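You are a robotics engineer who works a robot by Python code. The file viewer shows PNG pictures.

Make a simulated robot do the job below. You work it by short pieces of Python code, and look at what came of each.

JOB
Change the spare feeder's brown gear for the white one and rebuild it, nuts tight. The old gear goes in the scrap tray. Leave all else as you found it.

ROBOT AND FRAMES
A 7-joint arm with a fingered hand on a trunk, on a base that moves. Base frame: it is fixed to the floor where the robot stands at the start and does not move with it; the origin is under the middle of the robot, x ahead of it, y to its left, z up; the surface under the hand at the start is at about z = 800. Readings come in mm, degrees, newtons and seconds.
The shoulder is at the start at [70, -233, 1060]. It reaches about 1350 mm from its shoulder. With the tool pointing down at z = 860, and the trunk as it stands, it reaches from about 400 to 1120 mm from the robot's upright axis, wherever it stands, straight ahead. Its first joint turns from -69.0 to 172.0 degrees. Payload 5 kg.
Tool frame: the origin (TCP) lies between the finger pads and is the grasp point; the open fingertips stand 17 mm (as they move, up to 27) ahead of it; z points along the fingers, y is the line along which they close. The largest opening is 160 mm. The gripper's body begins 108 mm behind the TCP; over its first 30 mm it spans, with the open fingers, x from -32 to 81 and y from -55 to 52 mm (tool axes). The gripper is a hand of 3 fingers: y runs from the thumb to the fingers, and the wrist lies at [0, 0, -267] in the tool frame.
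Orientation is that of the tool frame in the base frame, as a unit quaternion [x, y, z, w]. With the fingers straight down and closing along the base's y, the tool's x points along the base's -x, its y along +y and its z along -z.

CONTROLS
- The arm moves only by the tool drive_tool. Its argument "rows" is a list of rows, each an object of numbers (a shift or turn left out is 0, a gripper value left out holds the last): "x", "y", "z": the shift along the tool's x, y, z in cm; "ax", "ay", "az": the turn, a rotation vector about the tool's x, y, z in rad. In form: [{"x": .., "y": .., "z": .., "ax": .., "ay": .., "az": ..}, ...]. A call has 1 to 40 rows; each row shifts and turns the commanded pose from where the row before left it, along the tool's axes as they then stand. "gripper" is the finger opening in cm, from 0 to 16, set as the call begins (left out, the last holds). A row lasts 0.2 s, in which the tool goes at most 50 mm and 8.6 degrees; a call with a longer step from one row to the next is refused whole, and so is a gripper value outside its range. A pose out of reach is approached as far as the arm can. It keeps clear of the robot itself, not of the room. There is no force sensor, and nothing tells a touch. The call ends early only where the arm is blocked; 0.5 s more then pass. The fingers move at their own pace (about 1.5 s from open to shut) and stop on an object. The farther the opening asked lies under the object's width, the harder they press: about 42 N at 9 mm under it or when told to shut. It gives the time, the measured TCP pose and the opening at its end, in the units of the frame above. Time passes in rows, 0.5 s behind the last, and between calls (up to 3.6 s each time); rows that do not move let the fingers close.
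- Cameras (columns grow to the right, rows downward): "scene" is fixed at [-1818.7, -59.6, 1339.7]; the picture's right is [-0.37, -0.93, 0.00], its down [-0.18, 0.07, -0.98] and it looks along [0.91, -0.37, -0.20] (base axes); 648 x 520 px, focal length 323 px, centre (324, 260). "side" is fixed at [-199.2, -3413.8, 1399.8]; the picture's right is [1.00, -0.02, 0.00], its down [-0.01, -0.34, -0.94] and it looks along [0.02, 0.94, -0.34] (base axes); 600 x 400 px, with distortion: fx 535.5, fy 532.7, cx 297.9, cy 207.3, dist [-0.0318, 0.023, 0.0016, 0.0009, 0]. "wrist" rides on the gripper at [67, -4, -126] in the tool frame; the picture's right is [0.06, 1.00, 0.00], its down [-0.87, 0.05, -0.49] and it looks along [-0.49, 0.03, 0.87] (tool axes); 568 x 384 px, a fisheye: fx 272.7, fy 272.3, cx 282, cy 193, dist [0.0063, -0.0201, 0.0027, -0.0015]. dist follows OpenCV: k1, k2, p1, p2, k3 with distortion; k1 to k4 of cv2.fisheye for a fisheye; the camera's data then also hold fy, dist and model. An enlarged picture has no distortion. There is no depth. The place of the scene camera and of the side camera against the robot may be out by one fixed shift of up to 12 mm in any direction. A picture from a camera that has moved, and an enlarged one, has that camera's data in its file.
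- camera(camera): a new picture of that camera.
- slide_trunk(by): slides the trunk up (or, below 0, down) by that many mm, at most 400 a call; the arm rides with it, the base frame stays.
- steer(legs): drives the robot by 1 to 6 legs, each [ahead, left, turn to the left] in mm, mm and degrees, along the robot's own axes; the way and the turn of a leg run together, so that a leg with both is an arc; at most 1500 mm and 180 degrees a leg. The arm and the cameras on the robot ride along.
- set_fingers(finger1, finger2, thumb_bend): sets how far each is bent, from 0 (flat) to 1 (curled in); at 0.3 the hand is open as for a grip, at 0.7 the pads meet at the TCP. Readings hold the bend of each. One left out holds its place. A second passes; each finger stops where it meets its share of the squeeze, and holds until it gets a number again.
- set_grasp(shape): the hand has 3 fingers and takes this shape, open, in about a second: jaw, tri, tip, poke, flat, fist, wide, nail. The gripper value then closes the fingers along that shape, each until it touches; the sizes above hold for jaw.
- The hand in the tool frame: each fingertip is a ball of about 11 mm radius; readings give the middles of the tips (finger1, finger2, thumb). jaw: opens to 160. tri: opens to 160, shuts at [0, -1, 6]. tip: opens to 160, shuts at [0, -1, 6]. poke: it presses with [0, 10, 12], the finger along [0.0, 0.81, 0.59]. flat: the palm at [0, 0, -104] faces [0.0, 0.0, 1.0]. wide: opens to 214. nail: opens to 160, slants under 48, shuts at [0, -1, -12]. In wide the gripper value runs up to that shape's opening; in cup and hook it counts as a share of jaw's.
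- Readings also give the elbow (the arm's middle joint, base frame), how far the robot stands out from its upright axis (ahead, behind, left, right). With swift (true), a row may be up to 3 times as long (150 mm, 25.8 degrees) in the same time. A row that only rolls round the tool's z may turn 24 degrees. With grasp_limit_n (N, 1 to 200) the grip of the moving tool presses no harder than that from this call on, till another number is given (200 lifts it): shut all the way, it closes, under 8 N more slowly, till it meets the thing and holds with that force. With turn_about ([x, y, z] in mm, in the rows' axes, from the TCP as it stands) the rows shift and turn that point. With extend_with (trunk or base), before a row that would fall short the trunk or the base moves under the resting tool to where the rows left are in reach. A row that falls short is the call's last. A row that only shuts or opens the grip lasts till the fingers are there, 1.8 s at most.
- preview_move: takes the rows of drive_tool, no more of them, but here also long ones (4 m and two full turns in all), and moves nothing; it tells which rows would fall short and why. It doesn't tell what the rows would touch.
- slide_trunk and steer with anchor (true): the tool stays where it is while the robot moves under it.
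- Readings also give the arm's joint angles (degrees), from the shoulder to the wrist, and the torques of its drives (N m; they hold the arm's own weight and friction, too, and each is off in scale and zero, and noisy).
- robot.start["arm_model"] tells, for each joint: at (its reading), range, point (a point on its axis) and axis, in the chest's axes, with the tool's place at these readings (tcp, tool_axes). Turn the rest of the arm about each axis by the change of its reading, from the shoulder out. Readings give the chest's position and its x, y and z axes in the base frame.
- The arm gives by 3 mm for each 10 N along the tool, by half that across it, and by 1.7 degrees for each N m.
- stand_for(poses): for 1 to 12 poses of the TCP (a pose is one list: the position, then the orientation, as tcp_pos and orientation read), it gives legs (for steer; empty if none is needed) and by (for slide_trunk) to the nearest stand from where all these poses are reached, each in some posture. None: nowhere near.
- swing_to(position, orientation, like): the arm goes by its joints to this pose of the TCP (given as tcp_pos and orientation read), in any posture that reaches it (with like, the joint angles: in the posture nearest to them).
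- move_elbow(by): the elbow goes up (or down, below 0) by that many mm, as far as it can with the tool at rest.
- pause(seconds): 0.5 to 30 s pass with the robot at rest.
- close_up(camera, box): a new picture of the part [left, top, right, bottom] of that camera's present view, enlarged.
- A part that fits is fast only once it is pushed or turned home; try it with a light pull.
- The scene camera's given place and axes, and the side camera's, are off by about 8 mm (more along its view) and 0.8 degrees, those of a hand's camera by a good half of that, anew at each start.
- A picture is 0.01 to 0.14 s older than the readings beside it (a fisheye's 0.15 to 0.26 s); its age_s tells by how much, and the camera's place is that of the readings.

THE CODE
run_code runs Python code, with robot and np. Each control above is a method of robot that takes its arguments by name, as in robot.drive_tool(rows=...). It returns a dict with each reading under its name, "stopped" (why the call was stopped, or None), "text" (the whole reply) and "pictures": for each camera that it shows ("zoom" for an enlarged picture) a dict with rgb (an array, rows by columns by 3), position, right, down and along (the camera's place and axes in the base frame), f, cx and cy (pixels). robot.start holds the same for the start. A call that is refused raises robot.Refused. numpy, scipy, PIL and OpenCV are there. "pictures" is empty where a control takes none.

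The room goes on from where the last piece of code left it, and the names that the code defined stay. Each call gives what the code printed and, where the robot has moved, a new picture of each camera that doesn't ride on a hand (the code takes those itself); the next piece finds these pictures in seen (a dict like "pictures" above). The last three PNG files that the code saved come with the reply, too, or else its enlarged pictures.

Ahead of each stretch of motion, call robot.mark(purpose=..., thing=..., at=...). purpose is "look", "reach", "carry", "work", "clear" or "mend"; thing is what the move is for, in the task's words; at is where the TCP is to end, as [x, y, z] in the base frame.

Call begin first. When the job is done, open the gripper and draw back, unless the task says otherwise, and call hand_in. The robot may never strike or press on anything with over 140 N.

Request:
begin()

```text
The code runs in /workdir/runs/start0.
clock: 0.0
tcp_pos: [781.9, -415.1, 974.0]
orientation: [0.0, 1.0, 0.0, -0.001]
width: 159.9
shape: jaw
bend: [0.3, 0.3, 0.3]
fingertips: [[15.3, 90.5, 7.1], [-15.6, 90.4, 6.9], [0.3, -92.4, 4.9]]
joint angles: [135.5, 43.7, -129.4, 93.0, -83.8, 30.5, 39.8]
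joint torques: [49.98, -8.87, 14.73, -2.87, 0.24, 0.24, 0.01]
elbow: [387.2, -599.3, 1347.3]
trunk travel left (down, up): [-450.0, 490.0]
robot x, y, heading: [0.6, 1.3, -0.3]
stands out: [844.0, 280.0, 280.0, 708.0]
chest position: [3.8, -4.3, 1059.4]
chest axes: [[1.0, 0.0, -0.0042], [0.0, 1.0, 0.0046], [0.0042, -0.0046, 1.0]]
at 0 s; pictures: scene, side
```

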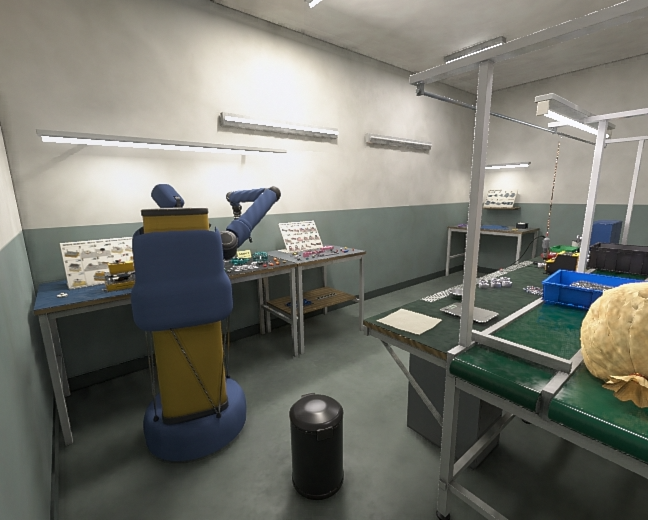

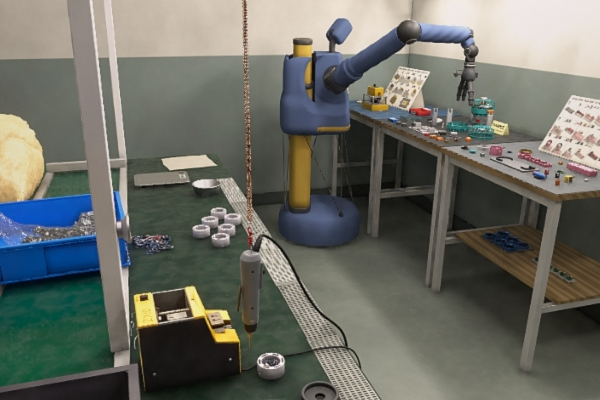

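```python
from PIL import Image
import json
print({k:(v if k not in('pictures',) else None) for k,v in robot.start.items() if k!='text'})
r=robot.camera(camera='wrist'); 
def save(p,n): Image.fromarray(np.asarray(p['rgb']).astype('uint8')).save(n)
p=r['pictures']['wrist']; print({k:v for k,v in p.items() if k!='rgb'})
Image.fromarray(p['rgb']).resize((1136,768),Image.LANCZOS).save('w.png')
r=robot.close_up(camera='side',box=[400,70,520,150]); save(r['pictures']['zoom'],'z1.png')
r=robot.close_up(camera='scene',box=[200,220,320,300]); save(r['pictures']['zoom'],'z2.png')
```

```text
{'stopped': None, 'clock': 0.0, 'tcp_pos': [781.9, -415.1, 974.0], 'orientation': [0.0, 1.0, 0.0, -0.001], 'width': 159.9, 'shape': 'jaw', 'bend': [0.3, 0.3, 0.3], 'fingertips': [[15.3, 90.5, 7.1], [-15.6, 90.4, 6.9], [0.3, -92.4, 4.9]], 'joint angles': [135.5, 43.7, -129.4, 93.0, -83.8, 30.5, 39.8], 'joint torques': [49.98, -8.87, 14.73, -2.87, 0.24, 0.24, 0.01], 'elbow': [387.2, -599.3, 1347.3], 'trunk travel left (down, up)': [-450.0, 490.0], 'robot x, y, heading': [0.6, 1.3, -0.3], 'stands out': [844.0, 280.0, 280.0, 708.0], 'chest position': [3.8, -4.3, 1059.4], 'chest axes': [[1.0, 0.0, -0.0042], [0.0, 1.0, 0.0046], [0.0042, -0.0046, 1.0]], 'pictures': None, 'arm_model': {'at': [135.46, 43.66, -129.41, 93.02, -83.84, 30.48, 39.83], 'range': [[-66.0, 170.0], [-23.0, 147.0], [-147.0, 147.0], [2.0, 144.0], [-84.0, 84.0], [-115.0, 115.0], [-172.0, 172.0]], 'point': [[65.6, -140.4, 1.5], [65.6, -228.3, 1.9], [150.7, -344.2, 89.6], [380.5, -593.6, 292.0], [740.1, -366.4, 272.7], [771.3, -403.8, 192.0], [771.7, -404.3, 137.0]], 'axis': [[0.0, -1.0, 0.0046], [0.7157, -0.0032, -0.6984], [0.5052, -0.688, 0.5209], [-0.2469, 0.4632, 0.8512], [0.5481, -0.6577, 0.5168], [0.7681, 0.6404, 0.0004], [0.0075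, -0.0084, -0.9999]], 'slides': [False, False, False, False, False, False, False], 'tcp': [773.3, -406.1, -74.7], 'tool_axes': [[-1.0, 0.0001, -0.0075], [0.0002, 1.0, -0.0084], [0.0075, -0.0084, -0.9999]]}}
{'position': array([ 713.1, -419.8, 1100.7]), 'right': array([-0.0624,  0.9981,  0.0017]), 'down': array([0.87  , 0.0536, 0.4903]), 'along': array([ 0.4892,  0.0321, -0.8715]), 'f': 272.7, 'cx': 282.0, 'cy': 193.0, 'fy': 272.3, 'dist': array([ 0.0063, -0.0201,  0.0027, -0.0015]), 'model': 'fisheye', 'age_s': 0.185}
at 0 s; pictures: w.png, z1.png, z2.png
```

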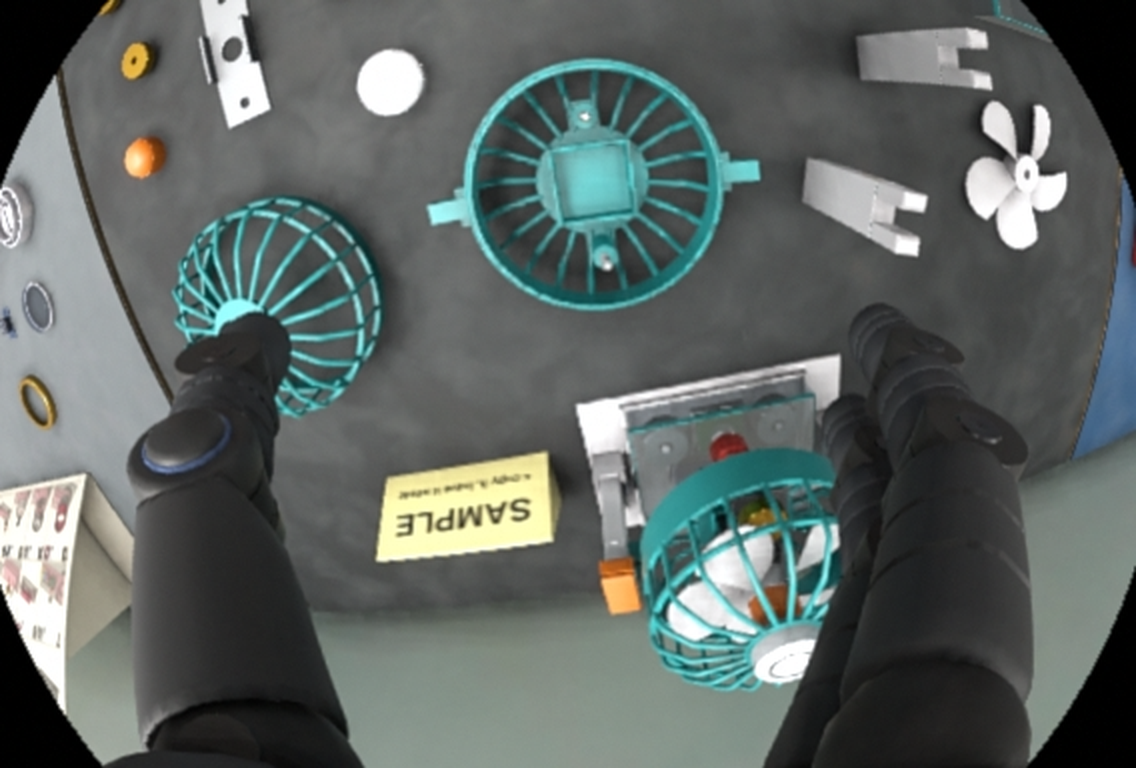

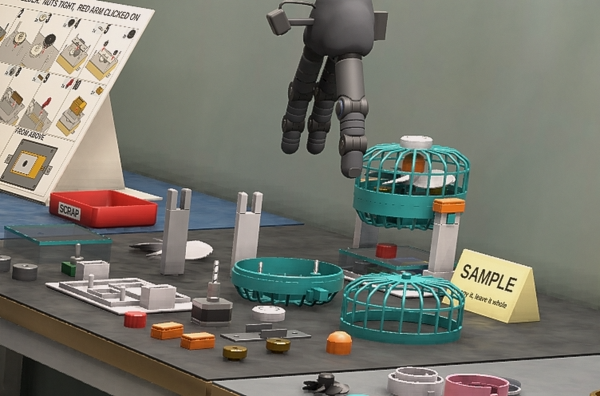

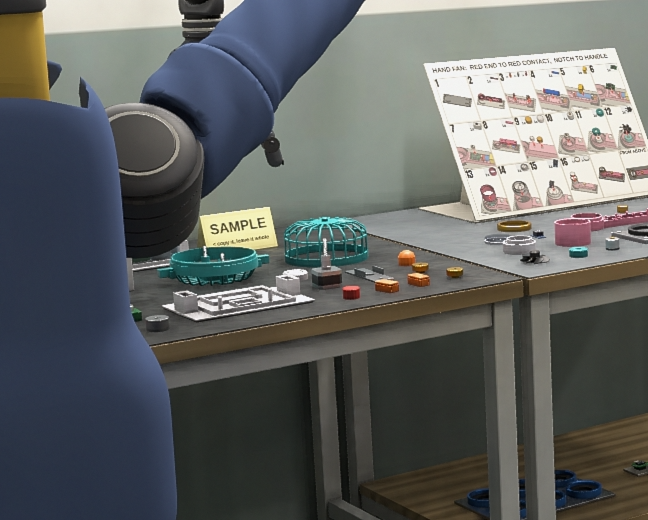

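```python
r=robot.close_up(camera='side',box=[345,60,435,120]); save(r['pictures']['zoom'],'z1.png')
r=robot.close_up(camera='scene',box=[50,230,150,310]); save(r['pictures']['zoom'],'z2.png')
r=robot.close_up(camera='scene',box=[58,235,138,295]); save(r['pictures']['zoom'],'z3.png')
```

```text
at 0 s; pictures: z1.png, z2.png, z3.png
```

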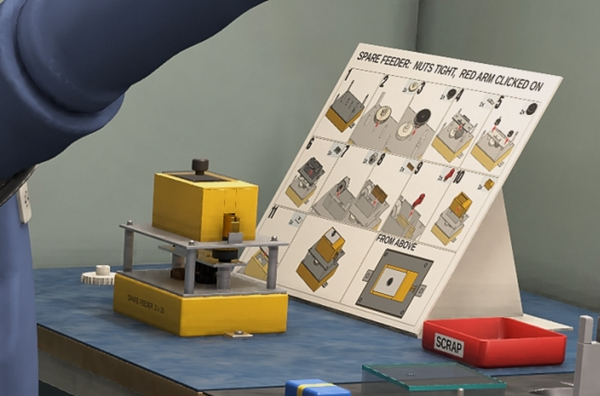

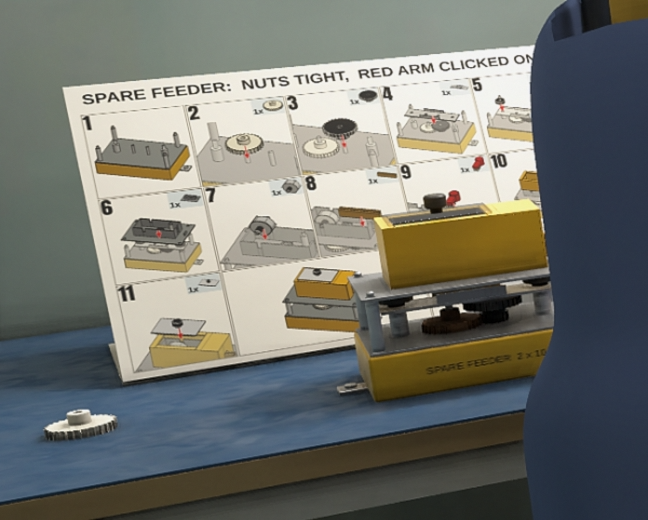

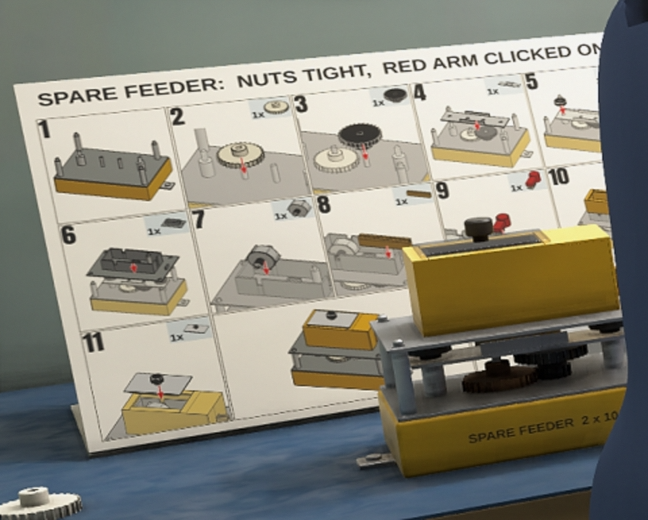

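```python
def zoom(cam,box,name,scale=1):
    r=robot.close_up(camera=cam,box=box); p=r['pictures']['zoom']
    im=Image.fromarray(np.asarray(p['rgb']).astype('uint8'))
    if scale!=1: im=im.resize((int(im.width*scale),int(im.height*scale)),Image.LANCZOS)
    im.save(name); return p
zs=zoom('side',[358,80,394,114],'z1.png',2)
zs2=zoom('side',[380,64,432,112],'z2.png',2)
zc=zoom('scene',[96,252,140,296],'z3.png',2)
for p in (zs,zs2,zc): print({k:(v if k!='rgb' else v.shape) for k,v in p.items()})
```

```text
{'position': array([ -199.2, -3413.8,  1399.8]), 'right': array([ 0.9998, -0.0185,  0.    ]), 'down': array([-0.0062, -0.3365, -0.9417]), 'along': array([ 0.0175,  0.9415, -0.3366]), 'f': 6153.9, 'cx': -599.9, 'cy': 1475.6, 'age_s': 0.042, 'rgb': (396, 600, 3)}
{'position': array([ -199.2, -3413.8,  1399.8]), 'right': array([ 0.9998, -0.0185,  0.    ]), 'down': array([-0.0062, -0.3365, -0.9417]), 'along': array([ 0.0175,  0.9415, -0.3366]), 'f': 4347.7, 'cx': -580.2, 'cy': 1175.3, 'age_s': 0.042, 'rgb': (396, 600, 3)}
{'position': array([-1818.7,   -59.6,  1339.7]), 'right': array([-0.3742, -0.9273,  0.    ]), 'down': array([-0.1829,  0.0738, -0.9804]), 'along': array([ 0.9091, -0.3669, -0.1972]), 'f': 3812.6, 'cx': 2758.5, 'cy': 94.5, 'age_s': 0.04, 'rgb': (520, 648, 3)}
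at 0 s; pictures: z1.png, z2.png, z3.png
```

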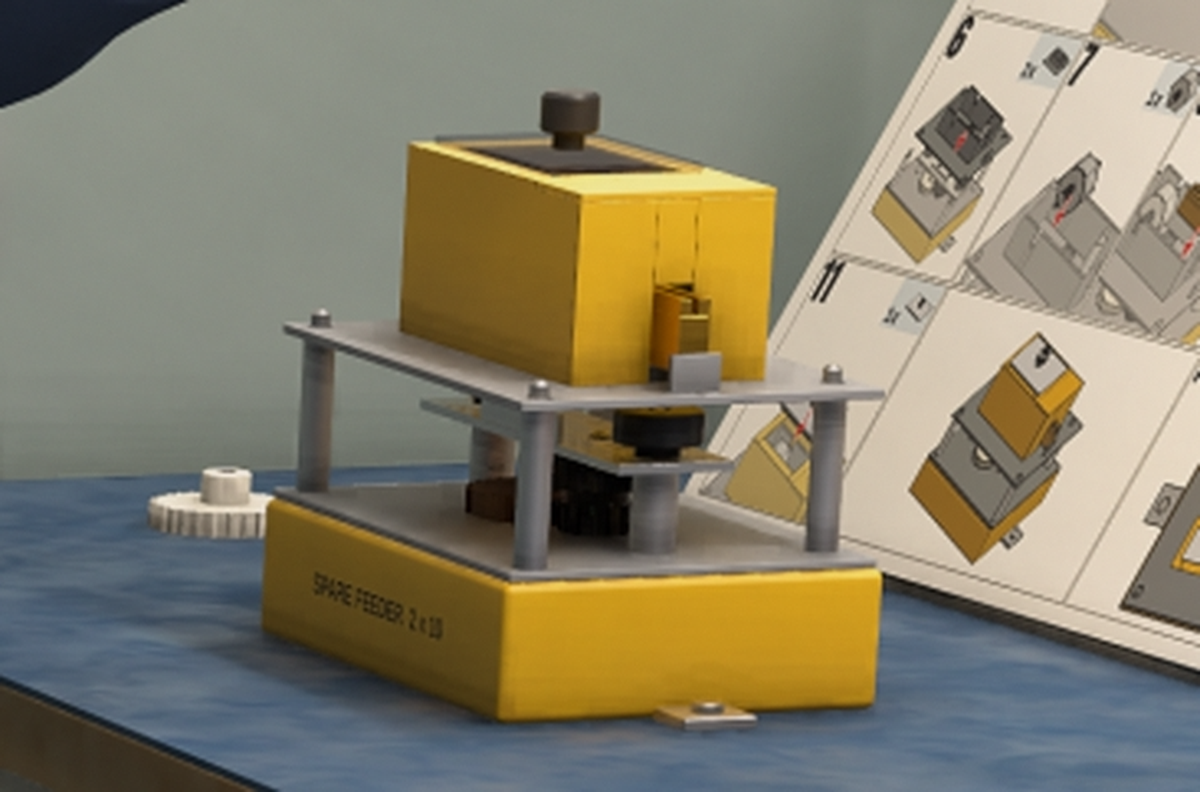

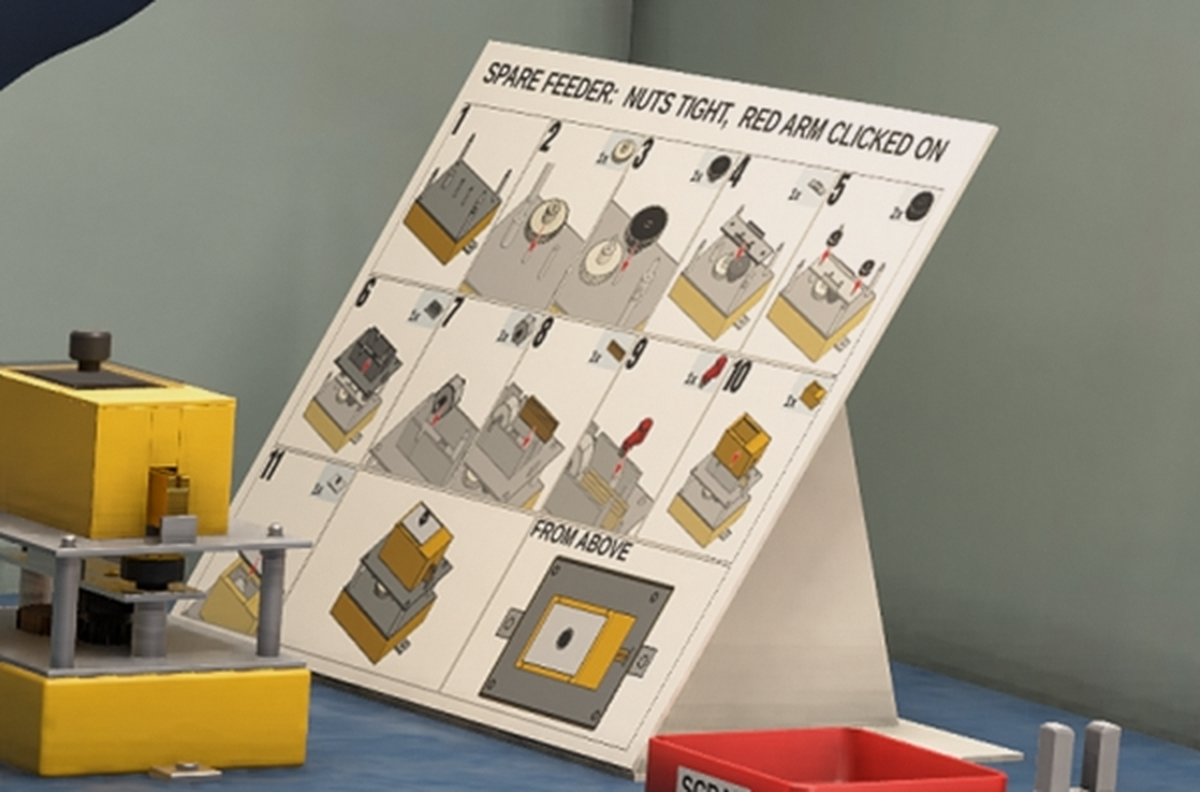

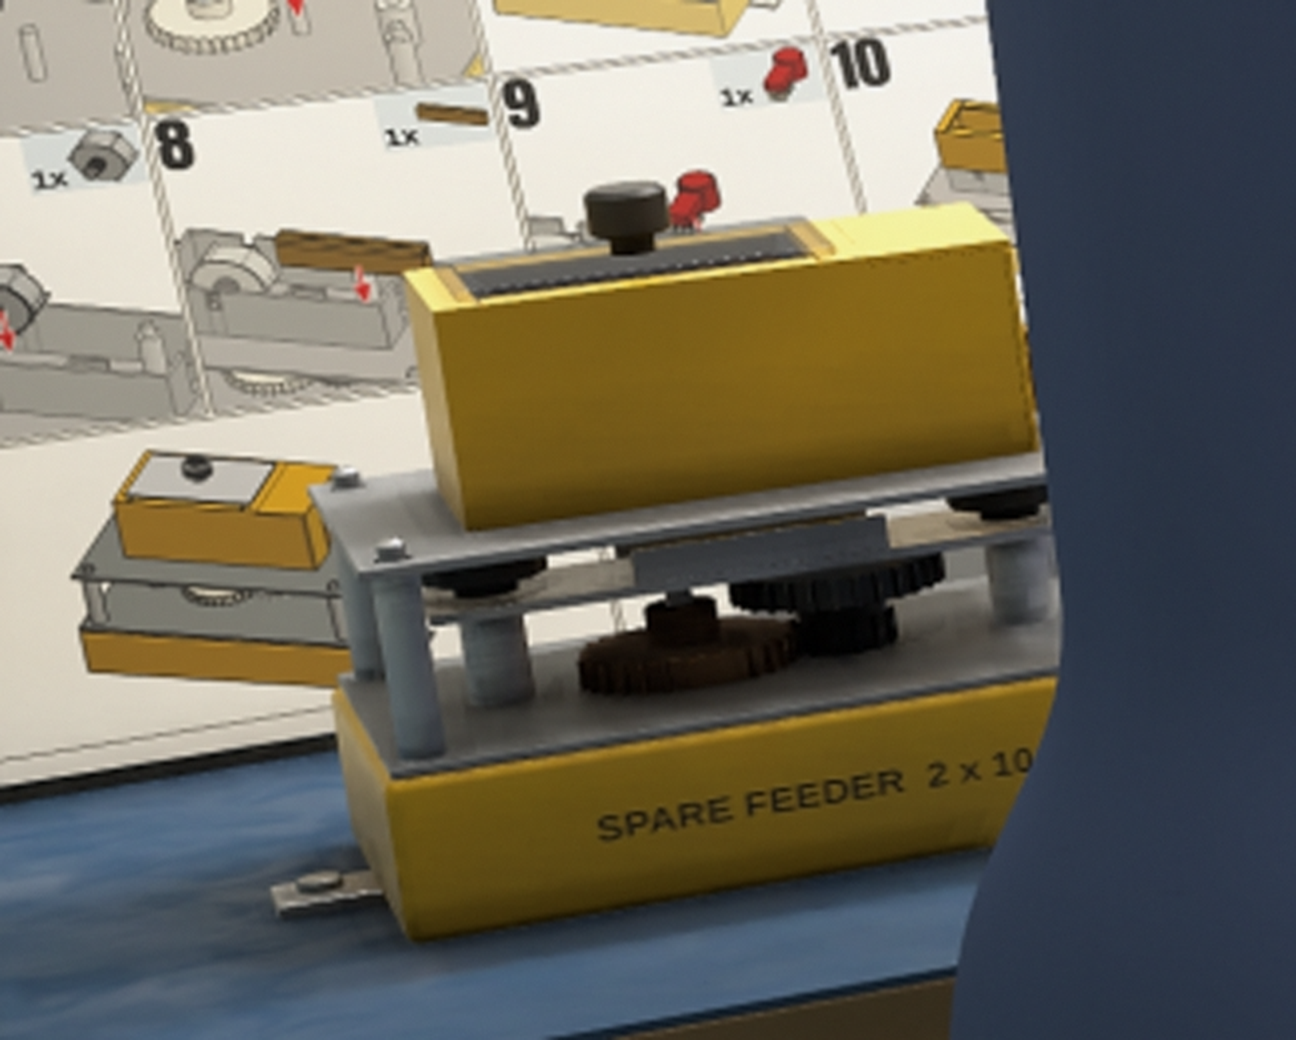

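```python
import cv2
from scipy.spatial.transform import Rotation as Rot
np.set_printoptions(precision=1,suppress=True,linewidth=150)
def ray(p,u,v,s=1):
    u=(u+0.5)/s-0.5; v=(v+0.5)/s-0.5
    fy=p.get('fy',p['f'])
    x=(u-p['cx'])/p['f']; y=(v-p['cy'])/fy
    if p.get('model')=='fisheye':
        k=p['dist']; td=np.hypot(x,y); t=td
        for _ in range(20): t=td/(1+k[0]*t**2+k[1]*t**4+k[2]*t**6+k[3]*t**8)
        if td>1e-9: d=np.array([x/td*np.sin(t),y/td*np.sin(t),np.cos(t)])
        else: d=np.array([0,0,1.])
    elif p.get('dist') is not None and len(p['dist'])==5:
        q=cv2.undistortPoints(np.array([[[x,y]]],float),np.eye(3),np.array(p['dist'],float))[0,0]; d=np.array([q[0],q[1],1])
    else: d=np.array([x,y,1.])
    D=d[0]*np.array(p['right'])+d[1]*np.array(p['down'])+d[2]*np.array(p['along'])
    return np.array(p['position'],float),D/np.linalg.norm(D)
def tri(*rays):
    A=np.zeros((3,3));b=np.zeros(3)
    for o,d in rays:
        M=np.eye(3)-np.outer(d,d);A+=M;b+=M@o
    X=np.linalg.solve(A,b)
    return X,[round(float(np.linalg.norm(np.cross(X-o,d))),2) for o,d in rays]
def onz(rr,z):
    o,d=rr; return o+d*(z-o[2])/d[2]
pairs={'knob top':((570,96),(625,190)),'base FL bottom':((263,632),(412,938)),'deck pin FL':((321,313),(390,541)),'cover FL top':((409,144),(436,312)),'cover FR top':((581,196),(1010,242)),'cover FL bot':((401,331),(468,530))}
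for k,(a,b) in pairs.items(): print(k,*tri(ray(zs,*a,2),ray(zc,*b,2)))
for k,a,z in [('base FL',(263,632),790),('base FR',(500,720),790),('base BR',(875,706),790),('gear',(225,522),790)]:
    print(k,onz(ray(zs,*a,2),800))
for k,a in [('trayFL',(650,790)),('chart R bottom',(638,778)),('chart foot',(1020,755))]: print(k,onz(ray(zs2,*a,2),800))
```

```text
knob top [407.9 382.4 958.2] [0.71, 0.71]
base FL bottom [327.8 431.6 788.8] [0.79, 0.79]
deck pin FL [341.2 427.9 886.7] [1.37, 1.37]
cover FL top [364.6 417.1 939. ] [1.6, 1.6]
cover FR top [399.1 297.5 939.3] [0.27, 0.27]
cover FL bot [364.6 416.5 882.9] [1.19, 1.19]
base FL [319.  366.1 800. ]
base FR [367.4 202.6 800. ]
base BR [482.  225.5 800. ]
gear [335.8 589.4 800. ]
trayFL [612.5 159.4 800. ]
chart R bottom [613.9 189.1 800. ]
chart foot [787.2 244.2 800. ]
at 0 s; pictures: none, as the robot has not moved
```

```python
def proj(p,X):
    X=np.atleast_2d(X).astype(float)-np.array(p['position'])
    c=np.stack([X@np.array(p['right']),X@np.array(p['down']),X@np.array(p['along'])],1)
    fy=p.get('fy',p['f'])
    if p.get('model')=='fisheye':
        k=p['dist']; rr=np.hypot(c[:,0],c[:,1]); t=np.arctan2(rr,c[:,2]); td=t*(1+k[0]*t**2+k[1]*t**4+k[2]*t**6+k[3]*t**8)
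        x=c[:,0]/np.maximum(rr,1e-9)*td; y=c[:,1]/np.maximum(rr,1e-9)*td
    else: x=c[:,0]/c[:,2]; y=c[:,1]/c[:,2]
    return np.stack([p['cx']+p['f']*x,p['cy']+fy*y],1)
def Rdown(yaw):  # yaw 0: tool x=-X, y=+Y
    return Rot.from_euler('z',yaw,degrees=True)*Rot.from_quat([0,1,0,0])
sc=robot.start['pictures']['scene']; sd=robot.start['pictures']['side']
print(proj(sc,[[375,270,789],[490,300,789],[328,432,789]]))
T=789
for k,a in [('base FL',(263,632)),('base FR',(500,720)),('base BR',(875,706)),('gear',(225,527)),('edge1',(0,680)),('edge2',(278,792))]: print(k,onz(ray(zs,*a,2),T))
for k,a in [('chart R bottom',(638,778)),('chart foot',(1020,755))]: print(k,onz(ray(zs2,*a,2),T))
for k,a in [('bench FL',(35,310)),('bench BL',(38,284)),('gear',(62,296)),('chartL',(69,289))]: print(k,onz(ray(sc,*a),T))
poses=[[405,365,900]+list(Rdown(y).as_quat()) for y in (-74,16,106)]+[[345,650,800]+list(Rdown(16).as_quat()),[660,190,850]+list(Rdown(16).as_quat())]
r=robot.stand_for(poses=poses); print(r['text'])
p0=np.array(robot.start['tcp_pos']);R0=Rot.from_quat(robot.start['orientation'])
for y in (-74,16,106):
    d=R0.inv().apply(np.array([405,365,974])-p0)/10; rv=(R0.inv()*Rdown(y)).as_rotvec()
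    r=robot.preview_move(rows=[dict(x=d[0],y=d[1],z=d[2],ax=rv[0],ay=rv[1],az=rv[2])]); print(y,r['text'])
```

```text
[[140.6 286.5]
 [137.9 282.4]
 [107.9 291.5]]
base FL [328.5 435.4 789. ]
base FR [377.8 269.  789. ]
base BR [494.5 292.2 789. ]
gear [344.3 651.9 789. ]
edge1 [236.3 345.1 789. ]
edge2 [294.8 144.7 789. ]
chart R bottom [628.8 255.2 789. ]
chart foot [805.3 311.3 789. ]
bench FL [ 99.2 690.  789. ]
bench BL [683.1 879.5 789. ]
gear [323.3 648.9 789. ]
chartL [475.  659.8 789. ]
legs: [[0.0, 0.0, 30.0]]
by: 0.0
-74 would fall short: row 1 (row 1: joint 5, 7 at its end (1 is at the shoulder); short by 176.0 mm and 15.0 degrees; another posture of the arm reaches the last pose; with extend_with the robot looks for a place from which the rows are in reach)
fingertips at the last pose, as now bent (base frame): [[486.0, 405.0, 968.0], [494.0, 376.0, 968.0], [315.0, 341.0, 969.0]]
16 every row is in reach
fingertips at the last pose, as now bent (base frame): [[364.0, 448.0, 968.0], [393.0, 457.0, 968.0], [429.0, 278.0, 970.0]]
106 every row is in reach
fingertips at the last pose, as now bent (base frame): [[321.0, 327.0, 967.0], [313.0, 356.0, 967.0], [492.0, 391.0, 970.0]]
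at 0 s; pictures: scene, side
```

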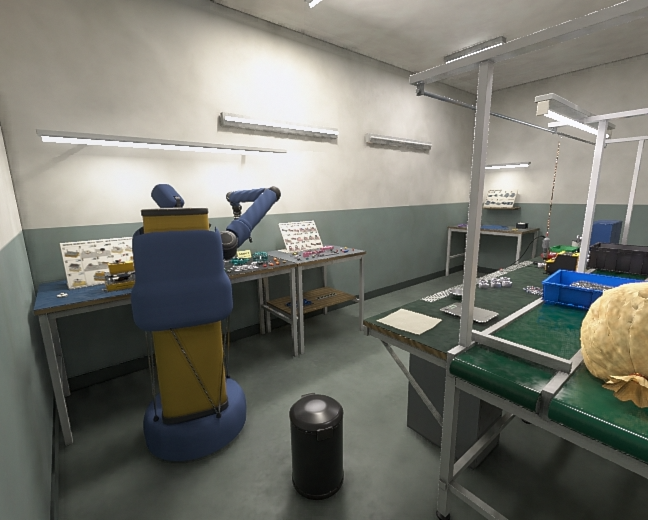

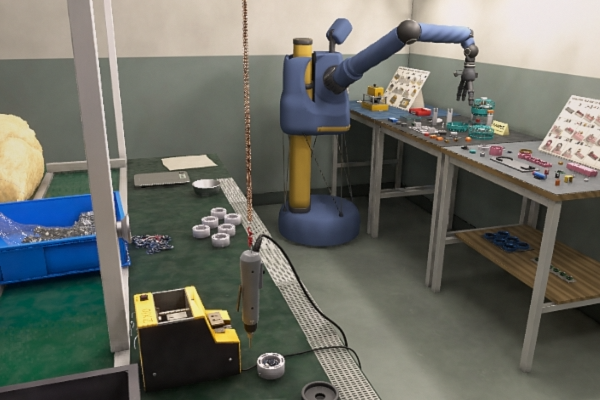

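```python
from scipy.optimize import least_squares
AM=robot.start['arm_model']; q0=np.array(AM['at']); RNG=np.array(AM['range'])
def fk(q):
    R=np.eye(3);t=np.zeros(3);pts=[]
    for i in range(7):
        a=np.array(AM['axis'][i]);a=a/np.linalg.norm(a);p=np.array(AM['point'][i])
        pts.append(R@p+t)
        Ri=Rot.from_rotvec(a*np.radians(q[i]-q0[i])).as_matrix()
        t=R@(p-Ri@p)+t;R=R@Ri
    return R@np.array(AM['tcp'])+t,R@np.array(AM['tool_axes']).T,pts
def ik(P,R,head,tz,xy=(0,0),qi=None,w=0.02):
    Rc=Rot.from_euler('z',head,degrees=True).as_matrix(); c=np.array([xy[0],xy[1],1059.4+tz])
    Pc=Rc.T@(P-c);Rr=Rc.T@R.as_matrix(); mid=RNG.mean(1);half=(RNG[:,1]-RNG[:,0])/2
    def f(q):
        p,r,_=fk(q); return np.r_[p-Pc,300*Rot.from_matrix(r@Rr.T).as_rotvec(),3*((q-mid)/half)**3]
    s=least_squares(f,q0 if qi is None else qi)
    return s.x,Rc@fk(s.x)[2][3]+c
for head,xy in ((30,(0,0)),(45,(0,0)),(45,(-60,-40)),(60,(-60,-40))):
  for tz in (0,150,300):
    q,e=ik(np.array([405,365,860.]),Rdown(106),head,tz,xy); print(head,xy,tz,q,e)
```

```text
30 (0, 0) 0 [ 127.1    9.8 -109.5  121.3  -59.6   24.9   36. ] [ 592.1   10.3 1391. ]
30 (0, 0) 150 [ 113.4    6.9 -114.2  121.   -60.     9.7   35.7] [ 637.9   67.6 1422.5]
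30 (0, 0) 300 [  97.9    5.5 -118.   115.4  -61.7   -3.8   30.9] [ 665.3   96.7 1423.9]
45 (0, 0) 0 [ 128.5   24.5 -113.8  129.2  -62.5   23.    42. ] [ 645.8   40.2 1378.9]
45 (0, 0) 150 [ 114.    22.2 -117.9  128.9  -61.9    6.5   41.8] [ 683.9  105.8 1414.6]
45 (0, 0) 300 [  97.9   21.2 -120.2  123.   -62.5   -7.9   36.8] [ 706.4  139.7 1419. ]
45 (-60, -40) 0 [ 127.7   24.7 -117.4  121.   -63.4   24.1   32.8] [ 591.1    1.9 1370.6]
45 (-60, -40) 150 [ 113.4   23.8 -119.2  120.7  -62.6    9.1   32.6] [ 632.7   53.8 1406.4]
45 (-60, -40) 300 [  97.8   23.2 -119.6  115.2  -62.7   -4.1   28.1] [ 655.    82.4 1417.4]
60 (-60, -40) 0 [ 131.6   41.7 -122.1  129.1  -68.9   22.    36.8] [ 643.2   24.4 1341.6]
60 (-60, -40) 150 [ 115.    42.  -122.1  128.8  -67.     5.6   36.7] [ 677.2   78.4 1382. ]
60 (-60, -40) 300 [  96.9   41.8 -119.9  122.9  -65.6   -8.7   31.8] [ 693.2  108.  1398.9]
at 0 s; pictures: none, as the robot has not moved
```

```python
from scipy.spatial.transform import Slerp
class S: pass
S.last=robot.start; S.P=np.array(robot.start['tcp_pos']); S.R=Rot.from_quat(robot.start['orientation'])
def meas(r=None):
    r=r or S.last; return np.array(r['tcp_pos'],float),Rot.from_quat(r['orientation'])
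def yawof(R):
    y=R.apply([0,1,0]); return np.degrees(np.arctan2(-y[0],y[1]))
def sync(r): S.last=r; S.P,S.R=meas(r)
def rep(r):
    P,R=meas(r)
    print('t',r['clock'],'P',P,'err',np.round(P-S.P,1),'yaw %.1f'%yawof(R),'rerr',np.round(np.degrees((R*S.R.inv()).as_rotvec()),1),'w',r['width'],'stop',r['stopped'],'\n   q',r['joint angles'],'tq',r['joint torques'])
def mkrows(wps):
    # wps: (P,R,step mm[,step deg])
    rows=[];P,R=S.P.copy(),S.R
    for w in wps:
        P1=np.array(w[0],float);R1=w[1] if w[1] is not None else R;st=w[2];sd_=w[3] if len(w)>3 else 8
        rv=(R.inv()*R1).as_rotvec()
        n=max(1,int(np.ceil(np.linalg.norm(P1-P)/st-1e-6)),int(np.ceil(np.degrees(np.linalg.norm(rv))/sd_-1e-6)))
        Pa,Ra=P,R
        for i in range(1,n+1):
            Pn=Pa+(P1-Pa)*i/n;Rn=Ra*Rot.from_rotvec(rv*i/n)
            d=R.inv().apply(Pn-P)/10;a=(R.inv()*Rn).as_rotvec()
            rows.append(dict(x=float(d[0]),y=float(d[1]),z=float(d[2]),ax=float(a[0]),ay=float(a[1]),az=float(a[2])));P,R=Pn,Rn
    return rows,P,R
def go(wps,quiet=False,**kw):
    rows,P,R=mkrows(wps)
    assert len(rows)<=40,len(rows)
    r=robot.drive_tool(rows=rows,**kw);S.P,S.R=P,R;S.last=r
    if not quiet: rep(r)
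    return r
def prev(wps):
    rows,P,R=mkrows(wps); print(len(rows),robot.preview_move(rows=rows)['text'])
print('chart TL',tri(ray(zs2,488,41,2),ray(sc,60,243)))
robot.mark(purpose='reach',thing="spare feeder's cover",at=[400,365,1090])
r=go([([740,-320,1040],Rdown(-3),40),([615,45,1090],Rdown(-15),45)])
r=robot.steer(legs=[[-50,-65,40]]); sync(r); print(r['text'])
```

```text
chart TL (array([ 639.9,  719.4, 1049.9]), [2.27, 2.27])
t 3.8 P [ 613.4   46.7 1092.5] err [-1.6  1.7  2.5] yaw -14.9 rerr [-0.  -0.1  0.1] w 160.0 stop None 
   q [144.0, 15.4, -111.2, 106.9, -69.3, 47.5, 105.5] tq [41.01, 5.6, 10.78, -7.37, 0.24, 0.24, 0.23]
clock: 6.0
tcp_pos: [418.7, 351.0, 1091.2]
orientation: [-0.215, 0.977, 0.0, 0.001]
width: 160.0
shape: jaw
bend: [0.3, 0.3, 0.3]
fingertips: [[14.7, 90.3, 5.6], [-14.5, 90.0, 5.9], [0.3, -92.4, 4.9]]
joint angles: [144.0, 15.4, -111.2, 106.9, -69.3, 47.5, 105.4]
joint torques: [43.17, 6.11, 10.94, -5.79, 0.45, 0.07, 0.15]
elbow: [512.9, -85.2, 1500.1]
trunk travel left (down, up): [-450.0, 490.0]
robot x, y, heading: [-22.3, -78.6, 39.5]
stands out: [667.0, 280.0, 280.0, 434.0]
chest position: [-19.2, -76.5, 1060.1]
chest axes: [[0.769, 0.6393, -0.004], [-0.6393, 0.769, 0.0022], [0.0044, 0.0009, 1.0]]
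at 6 s; pictures: scene, side
```

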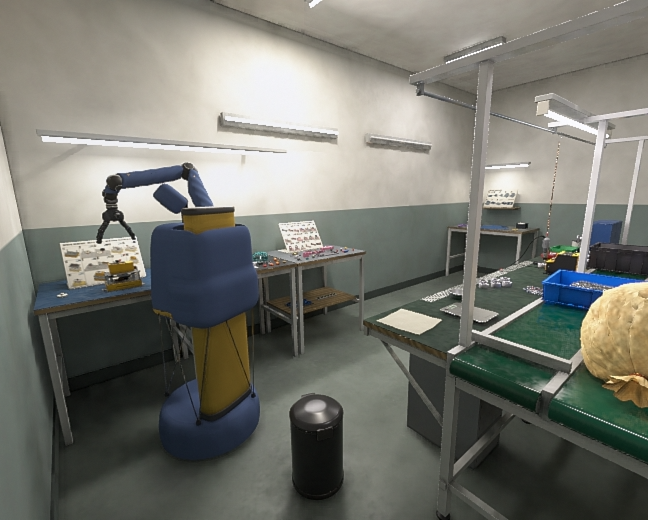

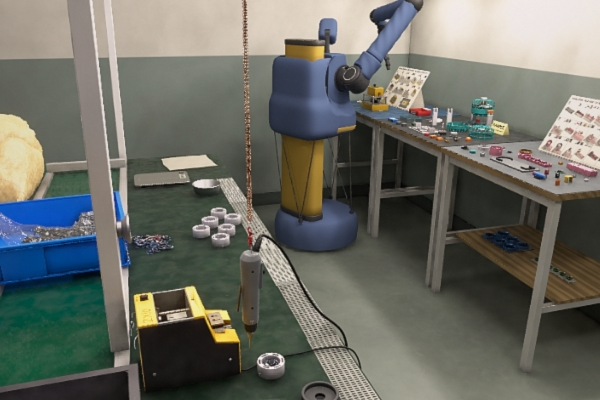

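```python
PIC={}
def shot(name,cam='wrist',box=None,scale=1,rot=False,show=True):
    r=robot.camera(camera=cam) if box is None else robot.close_up(camera=cam,box=[float(b) for b in box])
    p=dict(r['pictures'][cam if box is None else 'zoom']); p['tcp']=meas(); p['cmd']=(S.P.copy(),S.R); p['s']=scale; PIC[name]=p
    if show:
        im=Image.fromarray(np.asarray(p['rgb']).astype('uint8'))
        if scale!=1: im=im.resize((int(im.width*scale),int(im.height*scale)),Image.LANCZOS)
        if rot: im=im.rotate(180)
        im.save(name+'.png')
    return p
p=shot('A',scale=2)
p=shot('A_chart',box=[150,230,380,384],scale=2.5,rot=True)
p=shot('A_sc','scene',[98,256,152,299],scale=2)
```

```text
at 6 s; pictures: A.png, A_chart.png, A_sc.png
```

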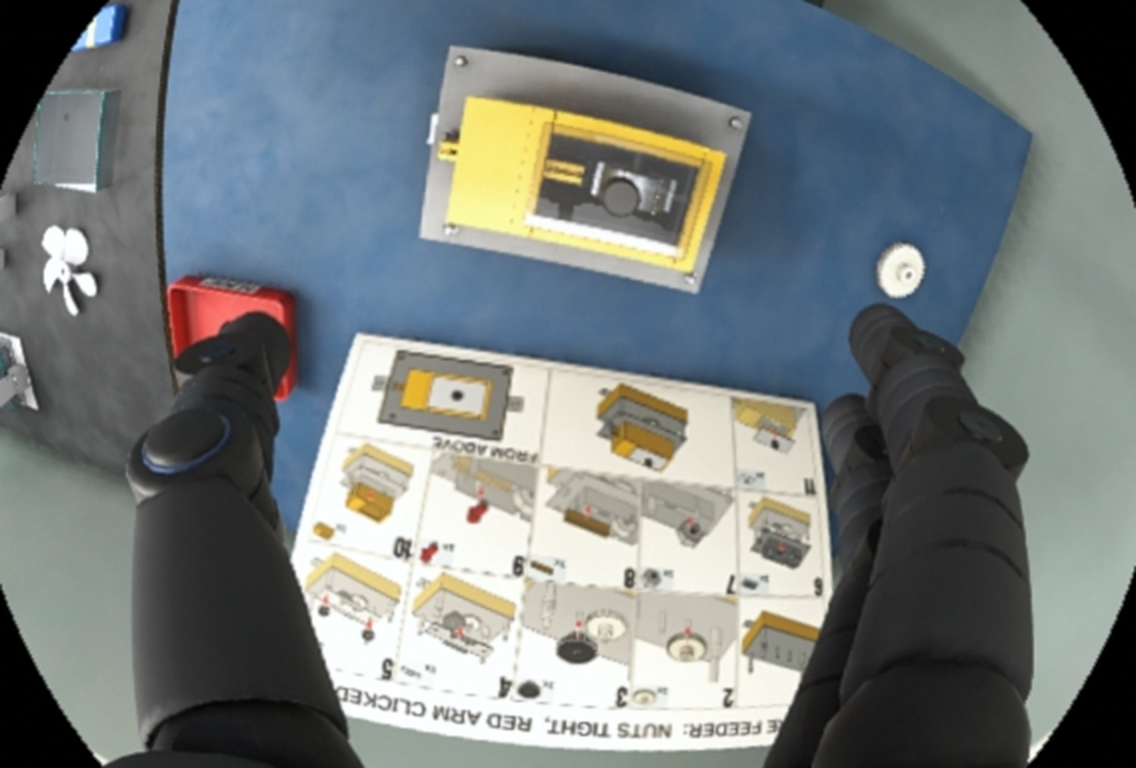

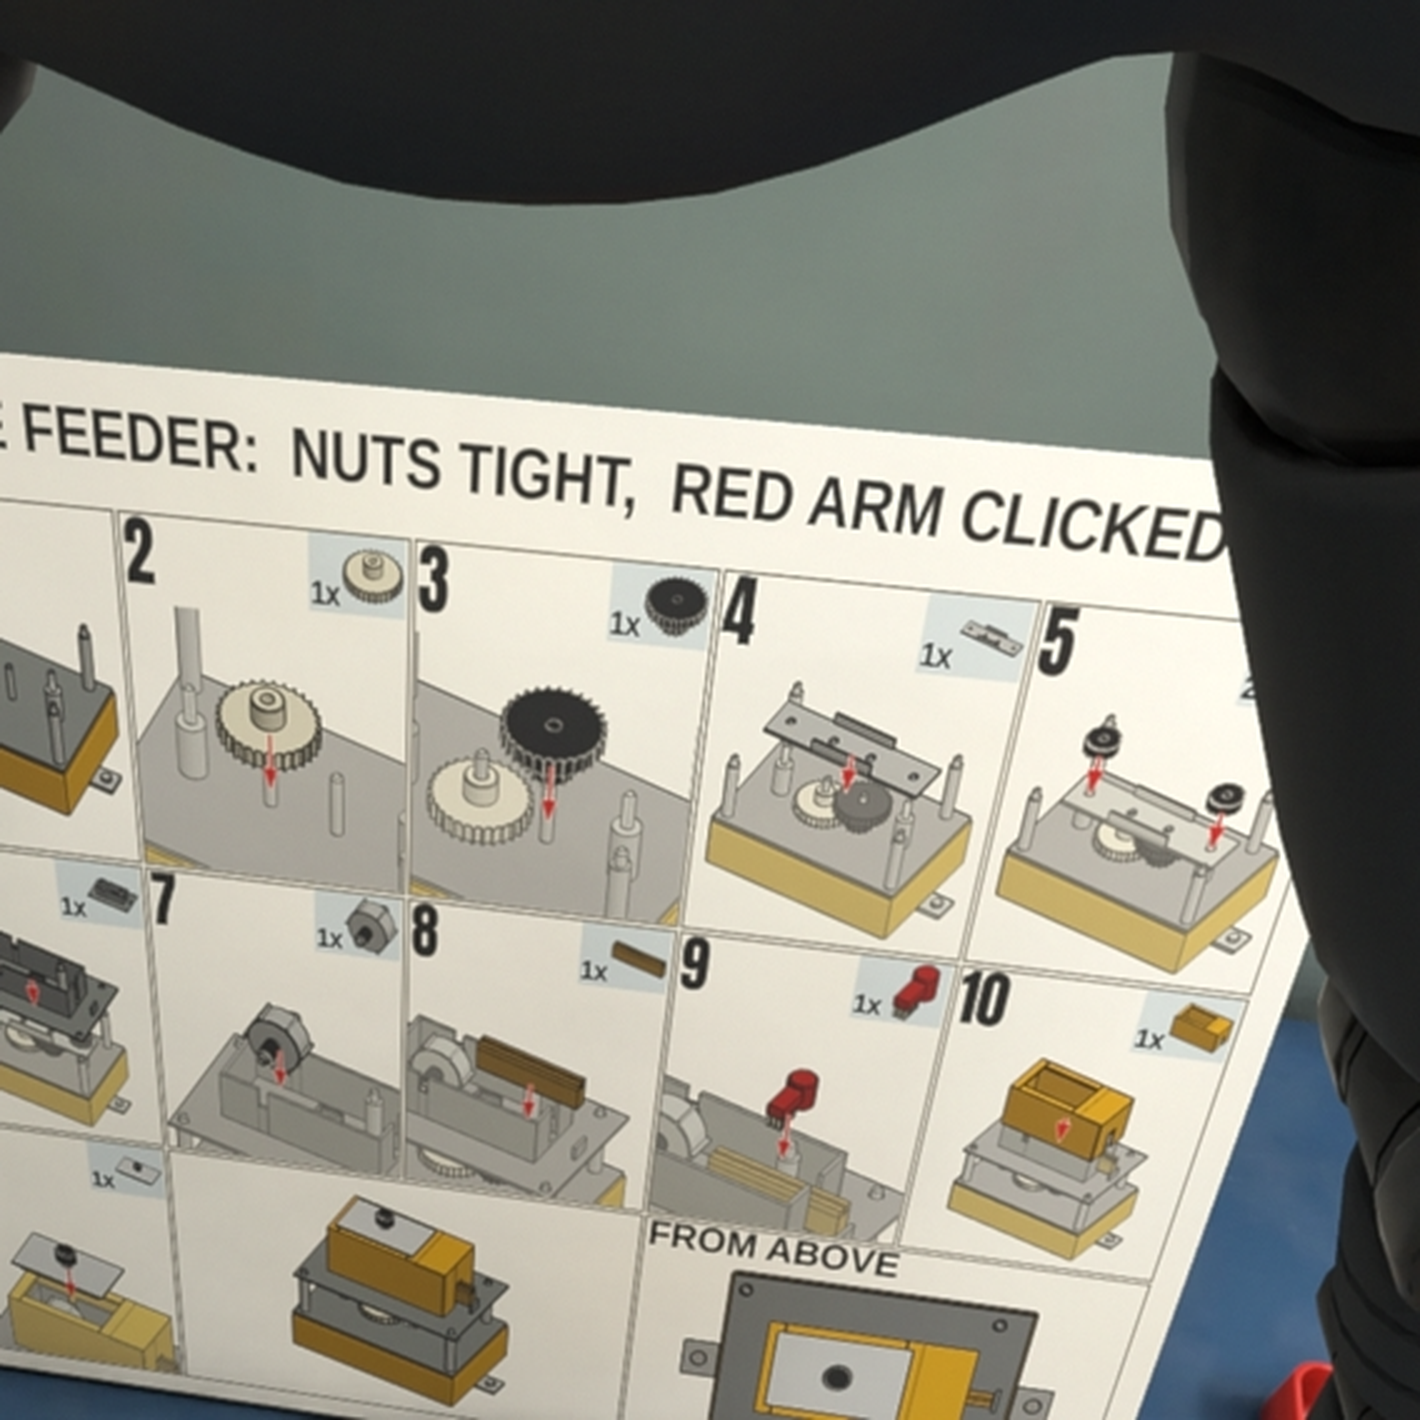

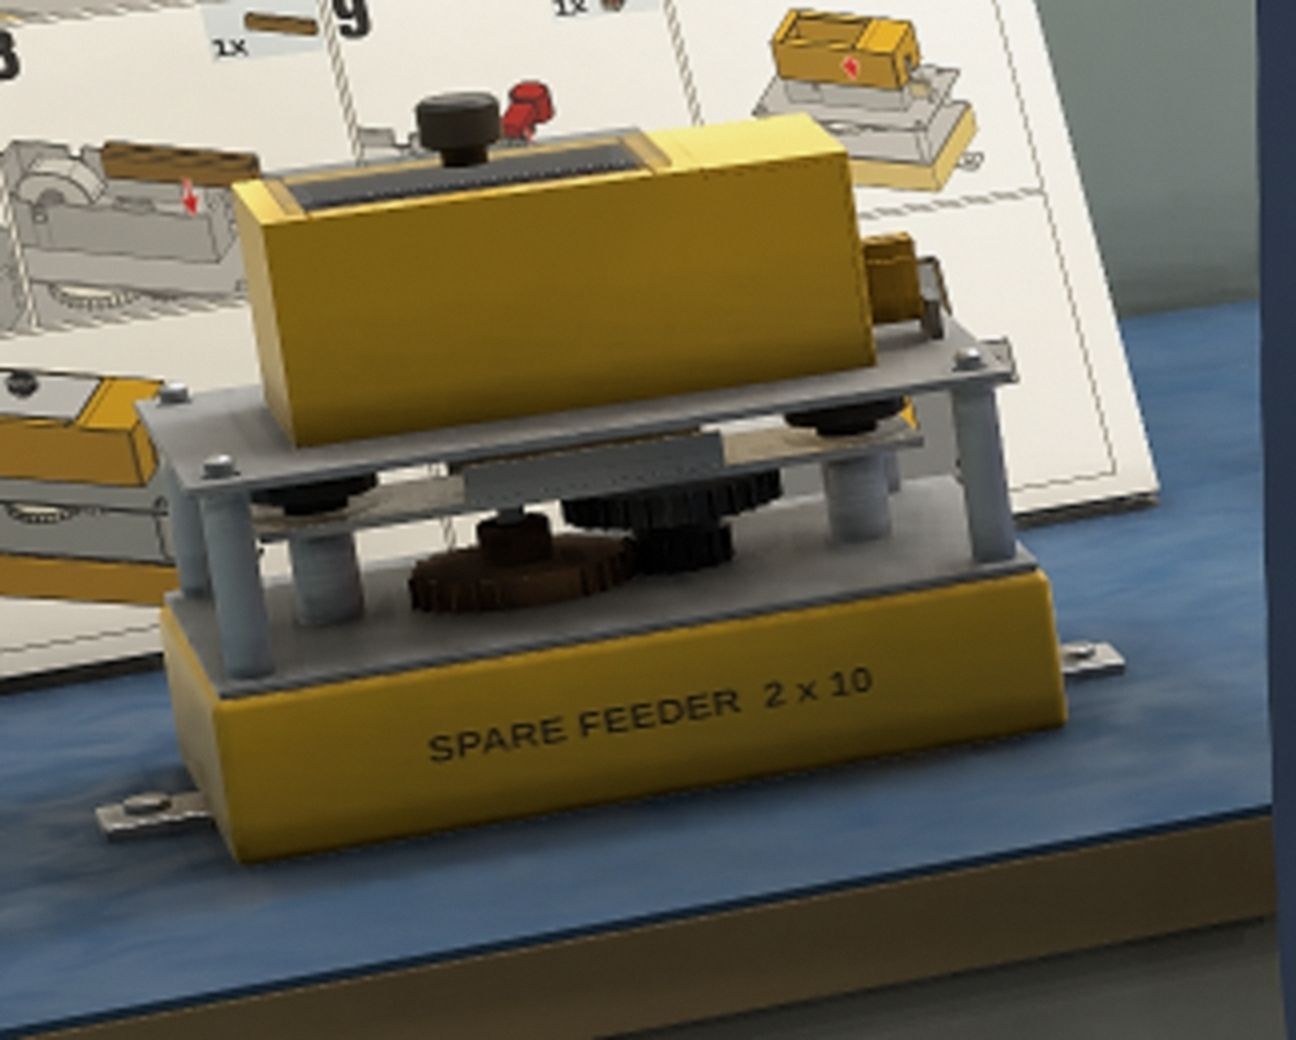

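```python
p=shot('A_c1',box=[300,225,420,345],scale=2.2,rot=True)
p=shot('A_c2',box=[205,215,325,335],scale=2.2,rot=True)
p=shot('A_f',box=[205,15,380,150],scale=2.2)
print({k:(v if k!='rgb' else v.shape) for k,v in p.items()})
```

```text
{'position': array([ 359.2,  320.4, 1218.2]), 'right': array([-0.5,  0.9,  0. ]), 'down': array([0.8, 0.4, 0.5]), 'along': array([ 0.4,  0.2, -0.9]), 'f': 719.3, 'cx': 246.5, 'cy': 633.3, 'age_s': 0.158, 'rgb': (568, 568, 3), 'tcp': (array([ 418.7,  351. , 1091.2]), Rotation.from_matrix(array([[-0.9, -0.4,  0. ],
                            [-0.4,  0.9,  0. ],
                            [-0. , -0. , -1. ]]))), 'cmd': (array([ 418.7,  351. , 1091.2]), Rotation.from_matrix(array([[-0.9, -0.4,  0. ],
                            [-0.4,  0.9,  0. ],
                            [-0. , -0. , -1. ]]))), 's': 2.2}
at 6 s; pictures: A_c1.png, A_c2.png, A_f.png
```

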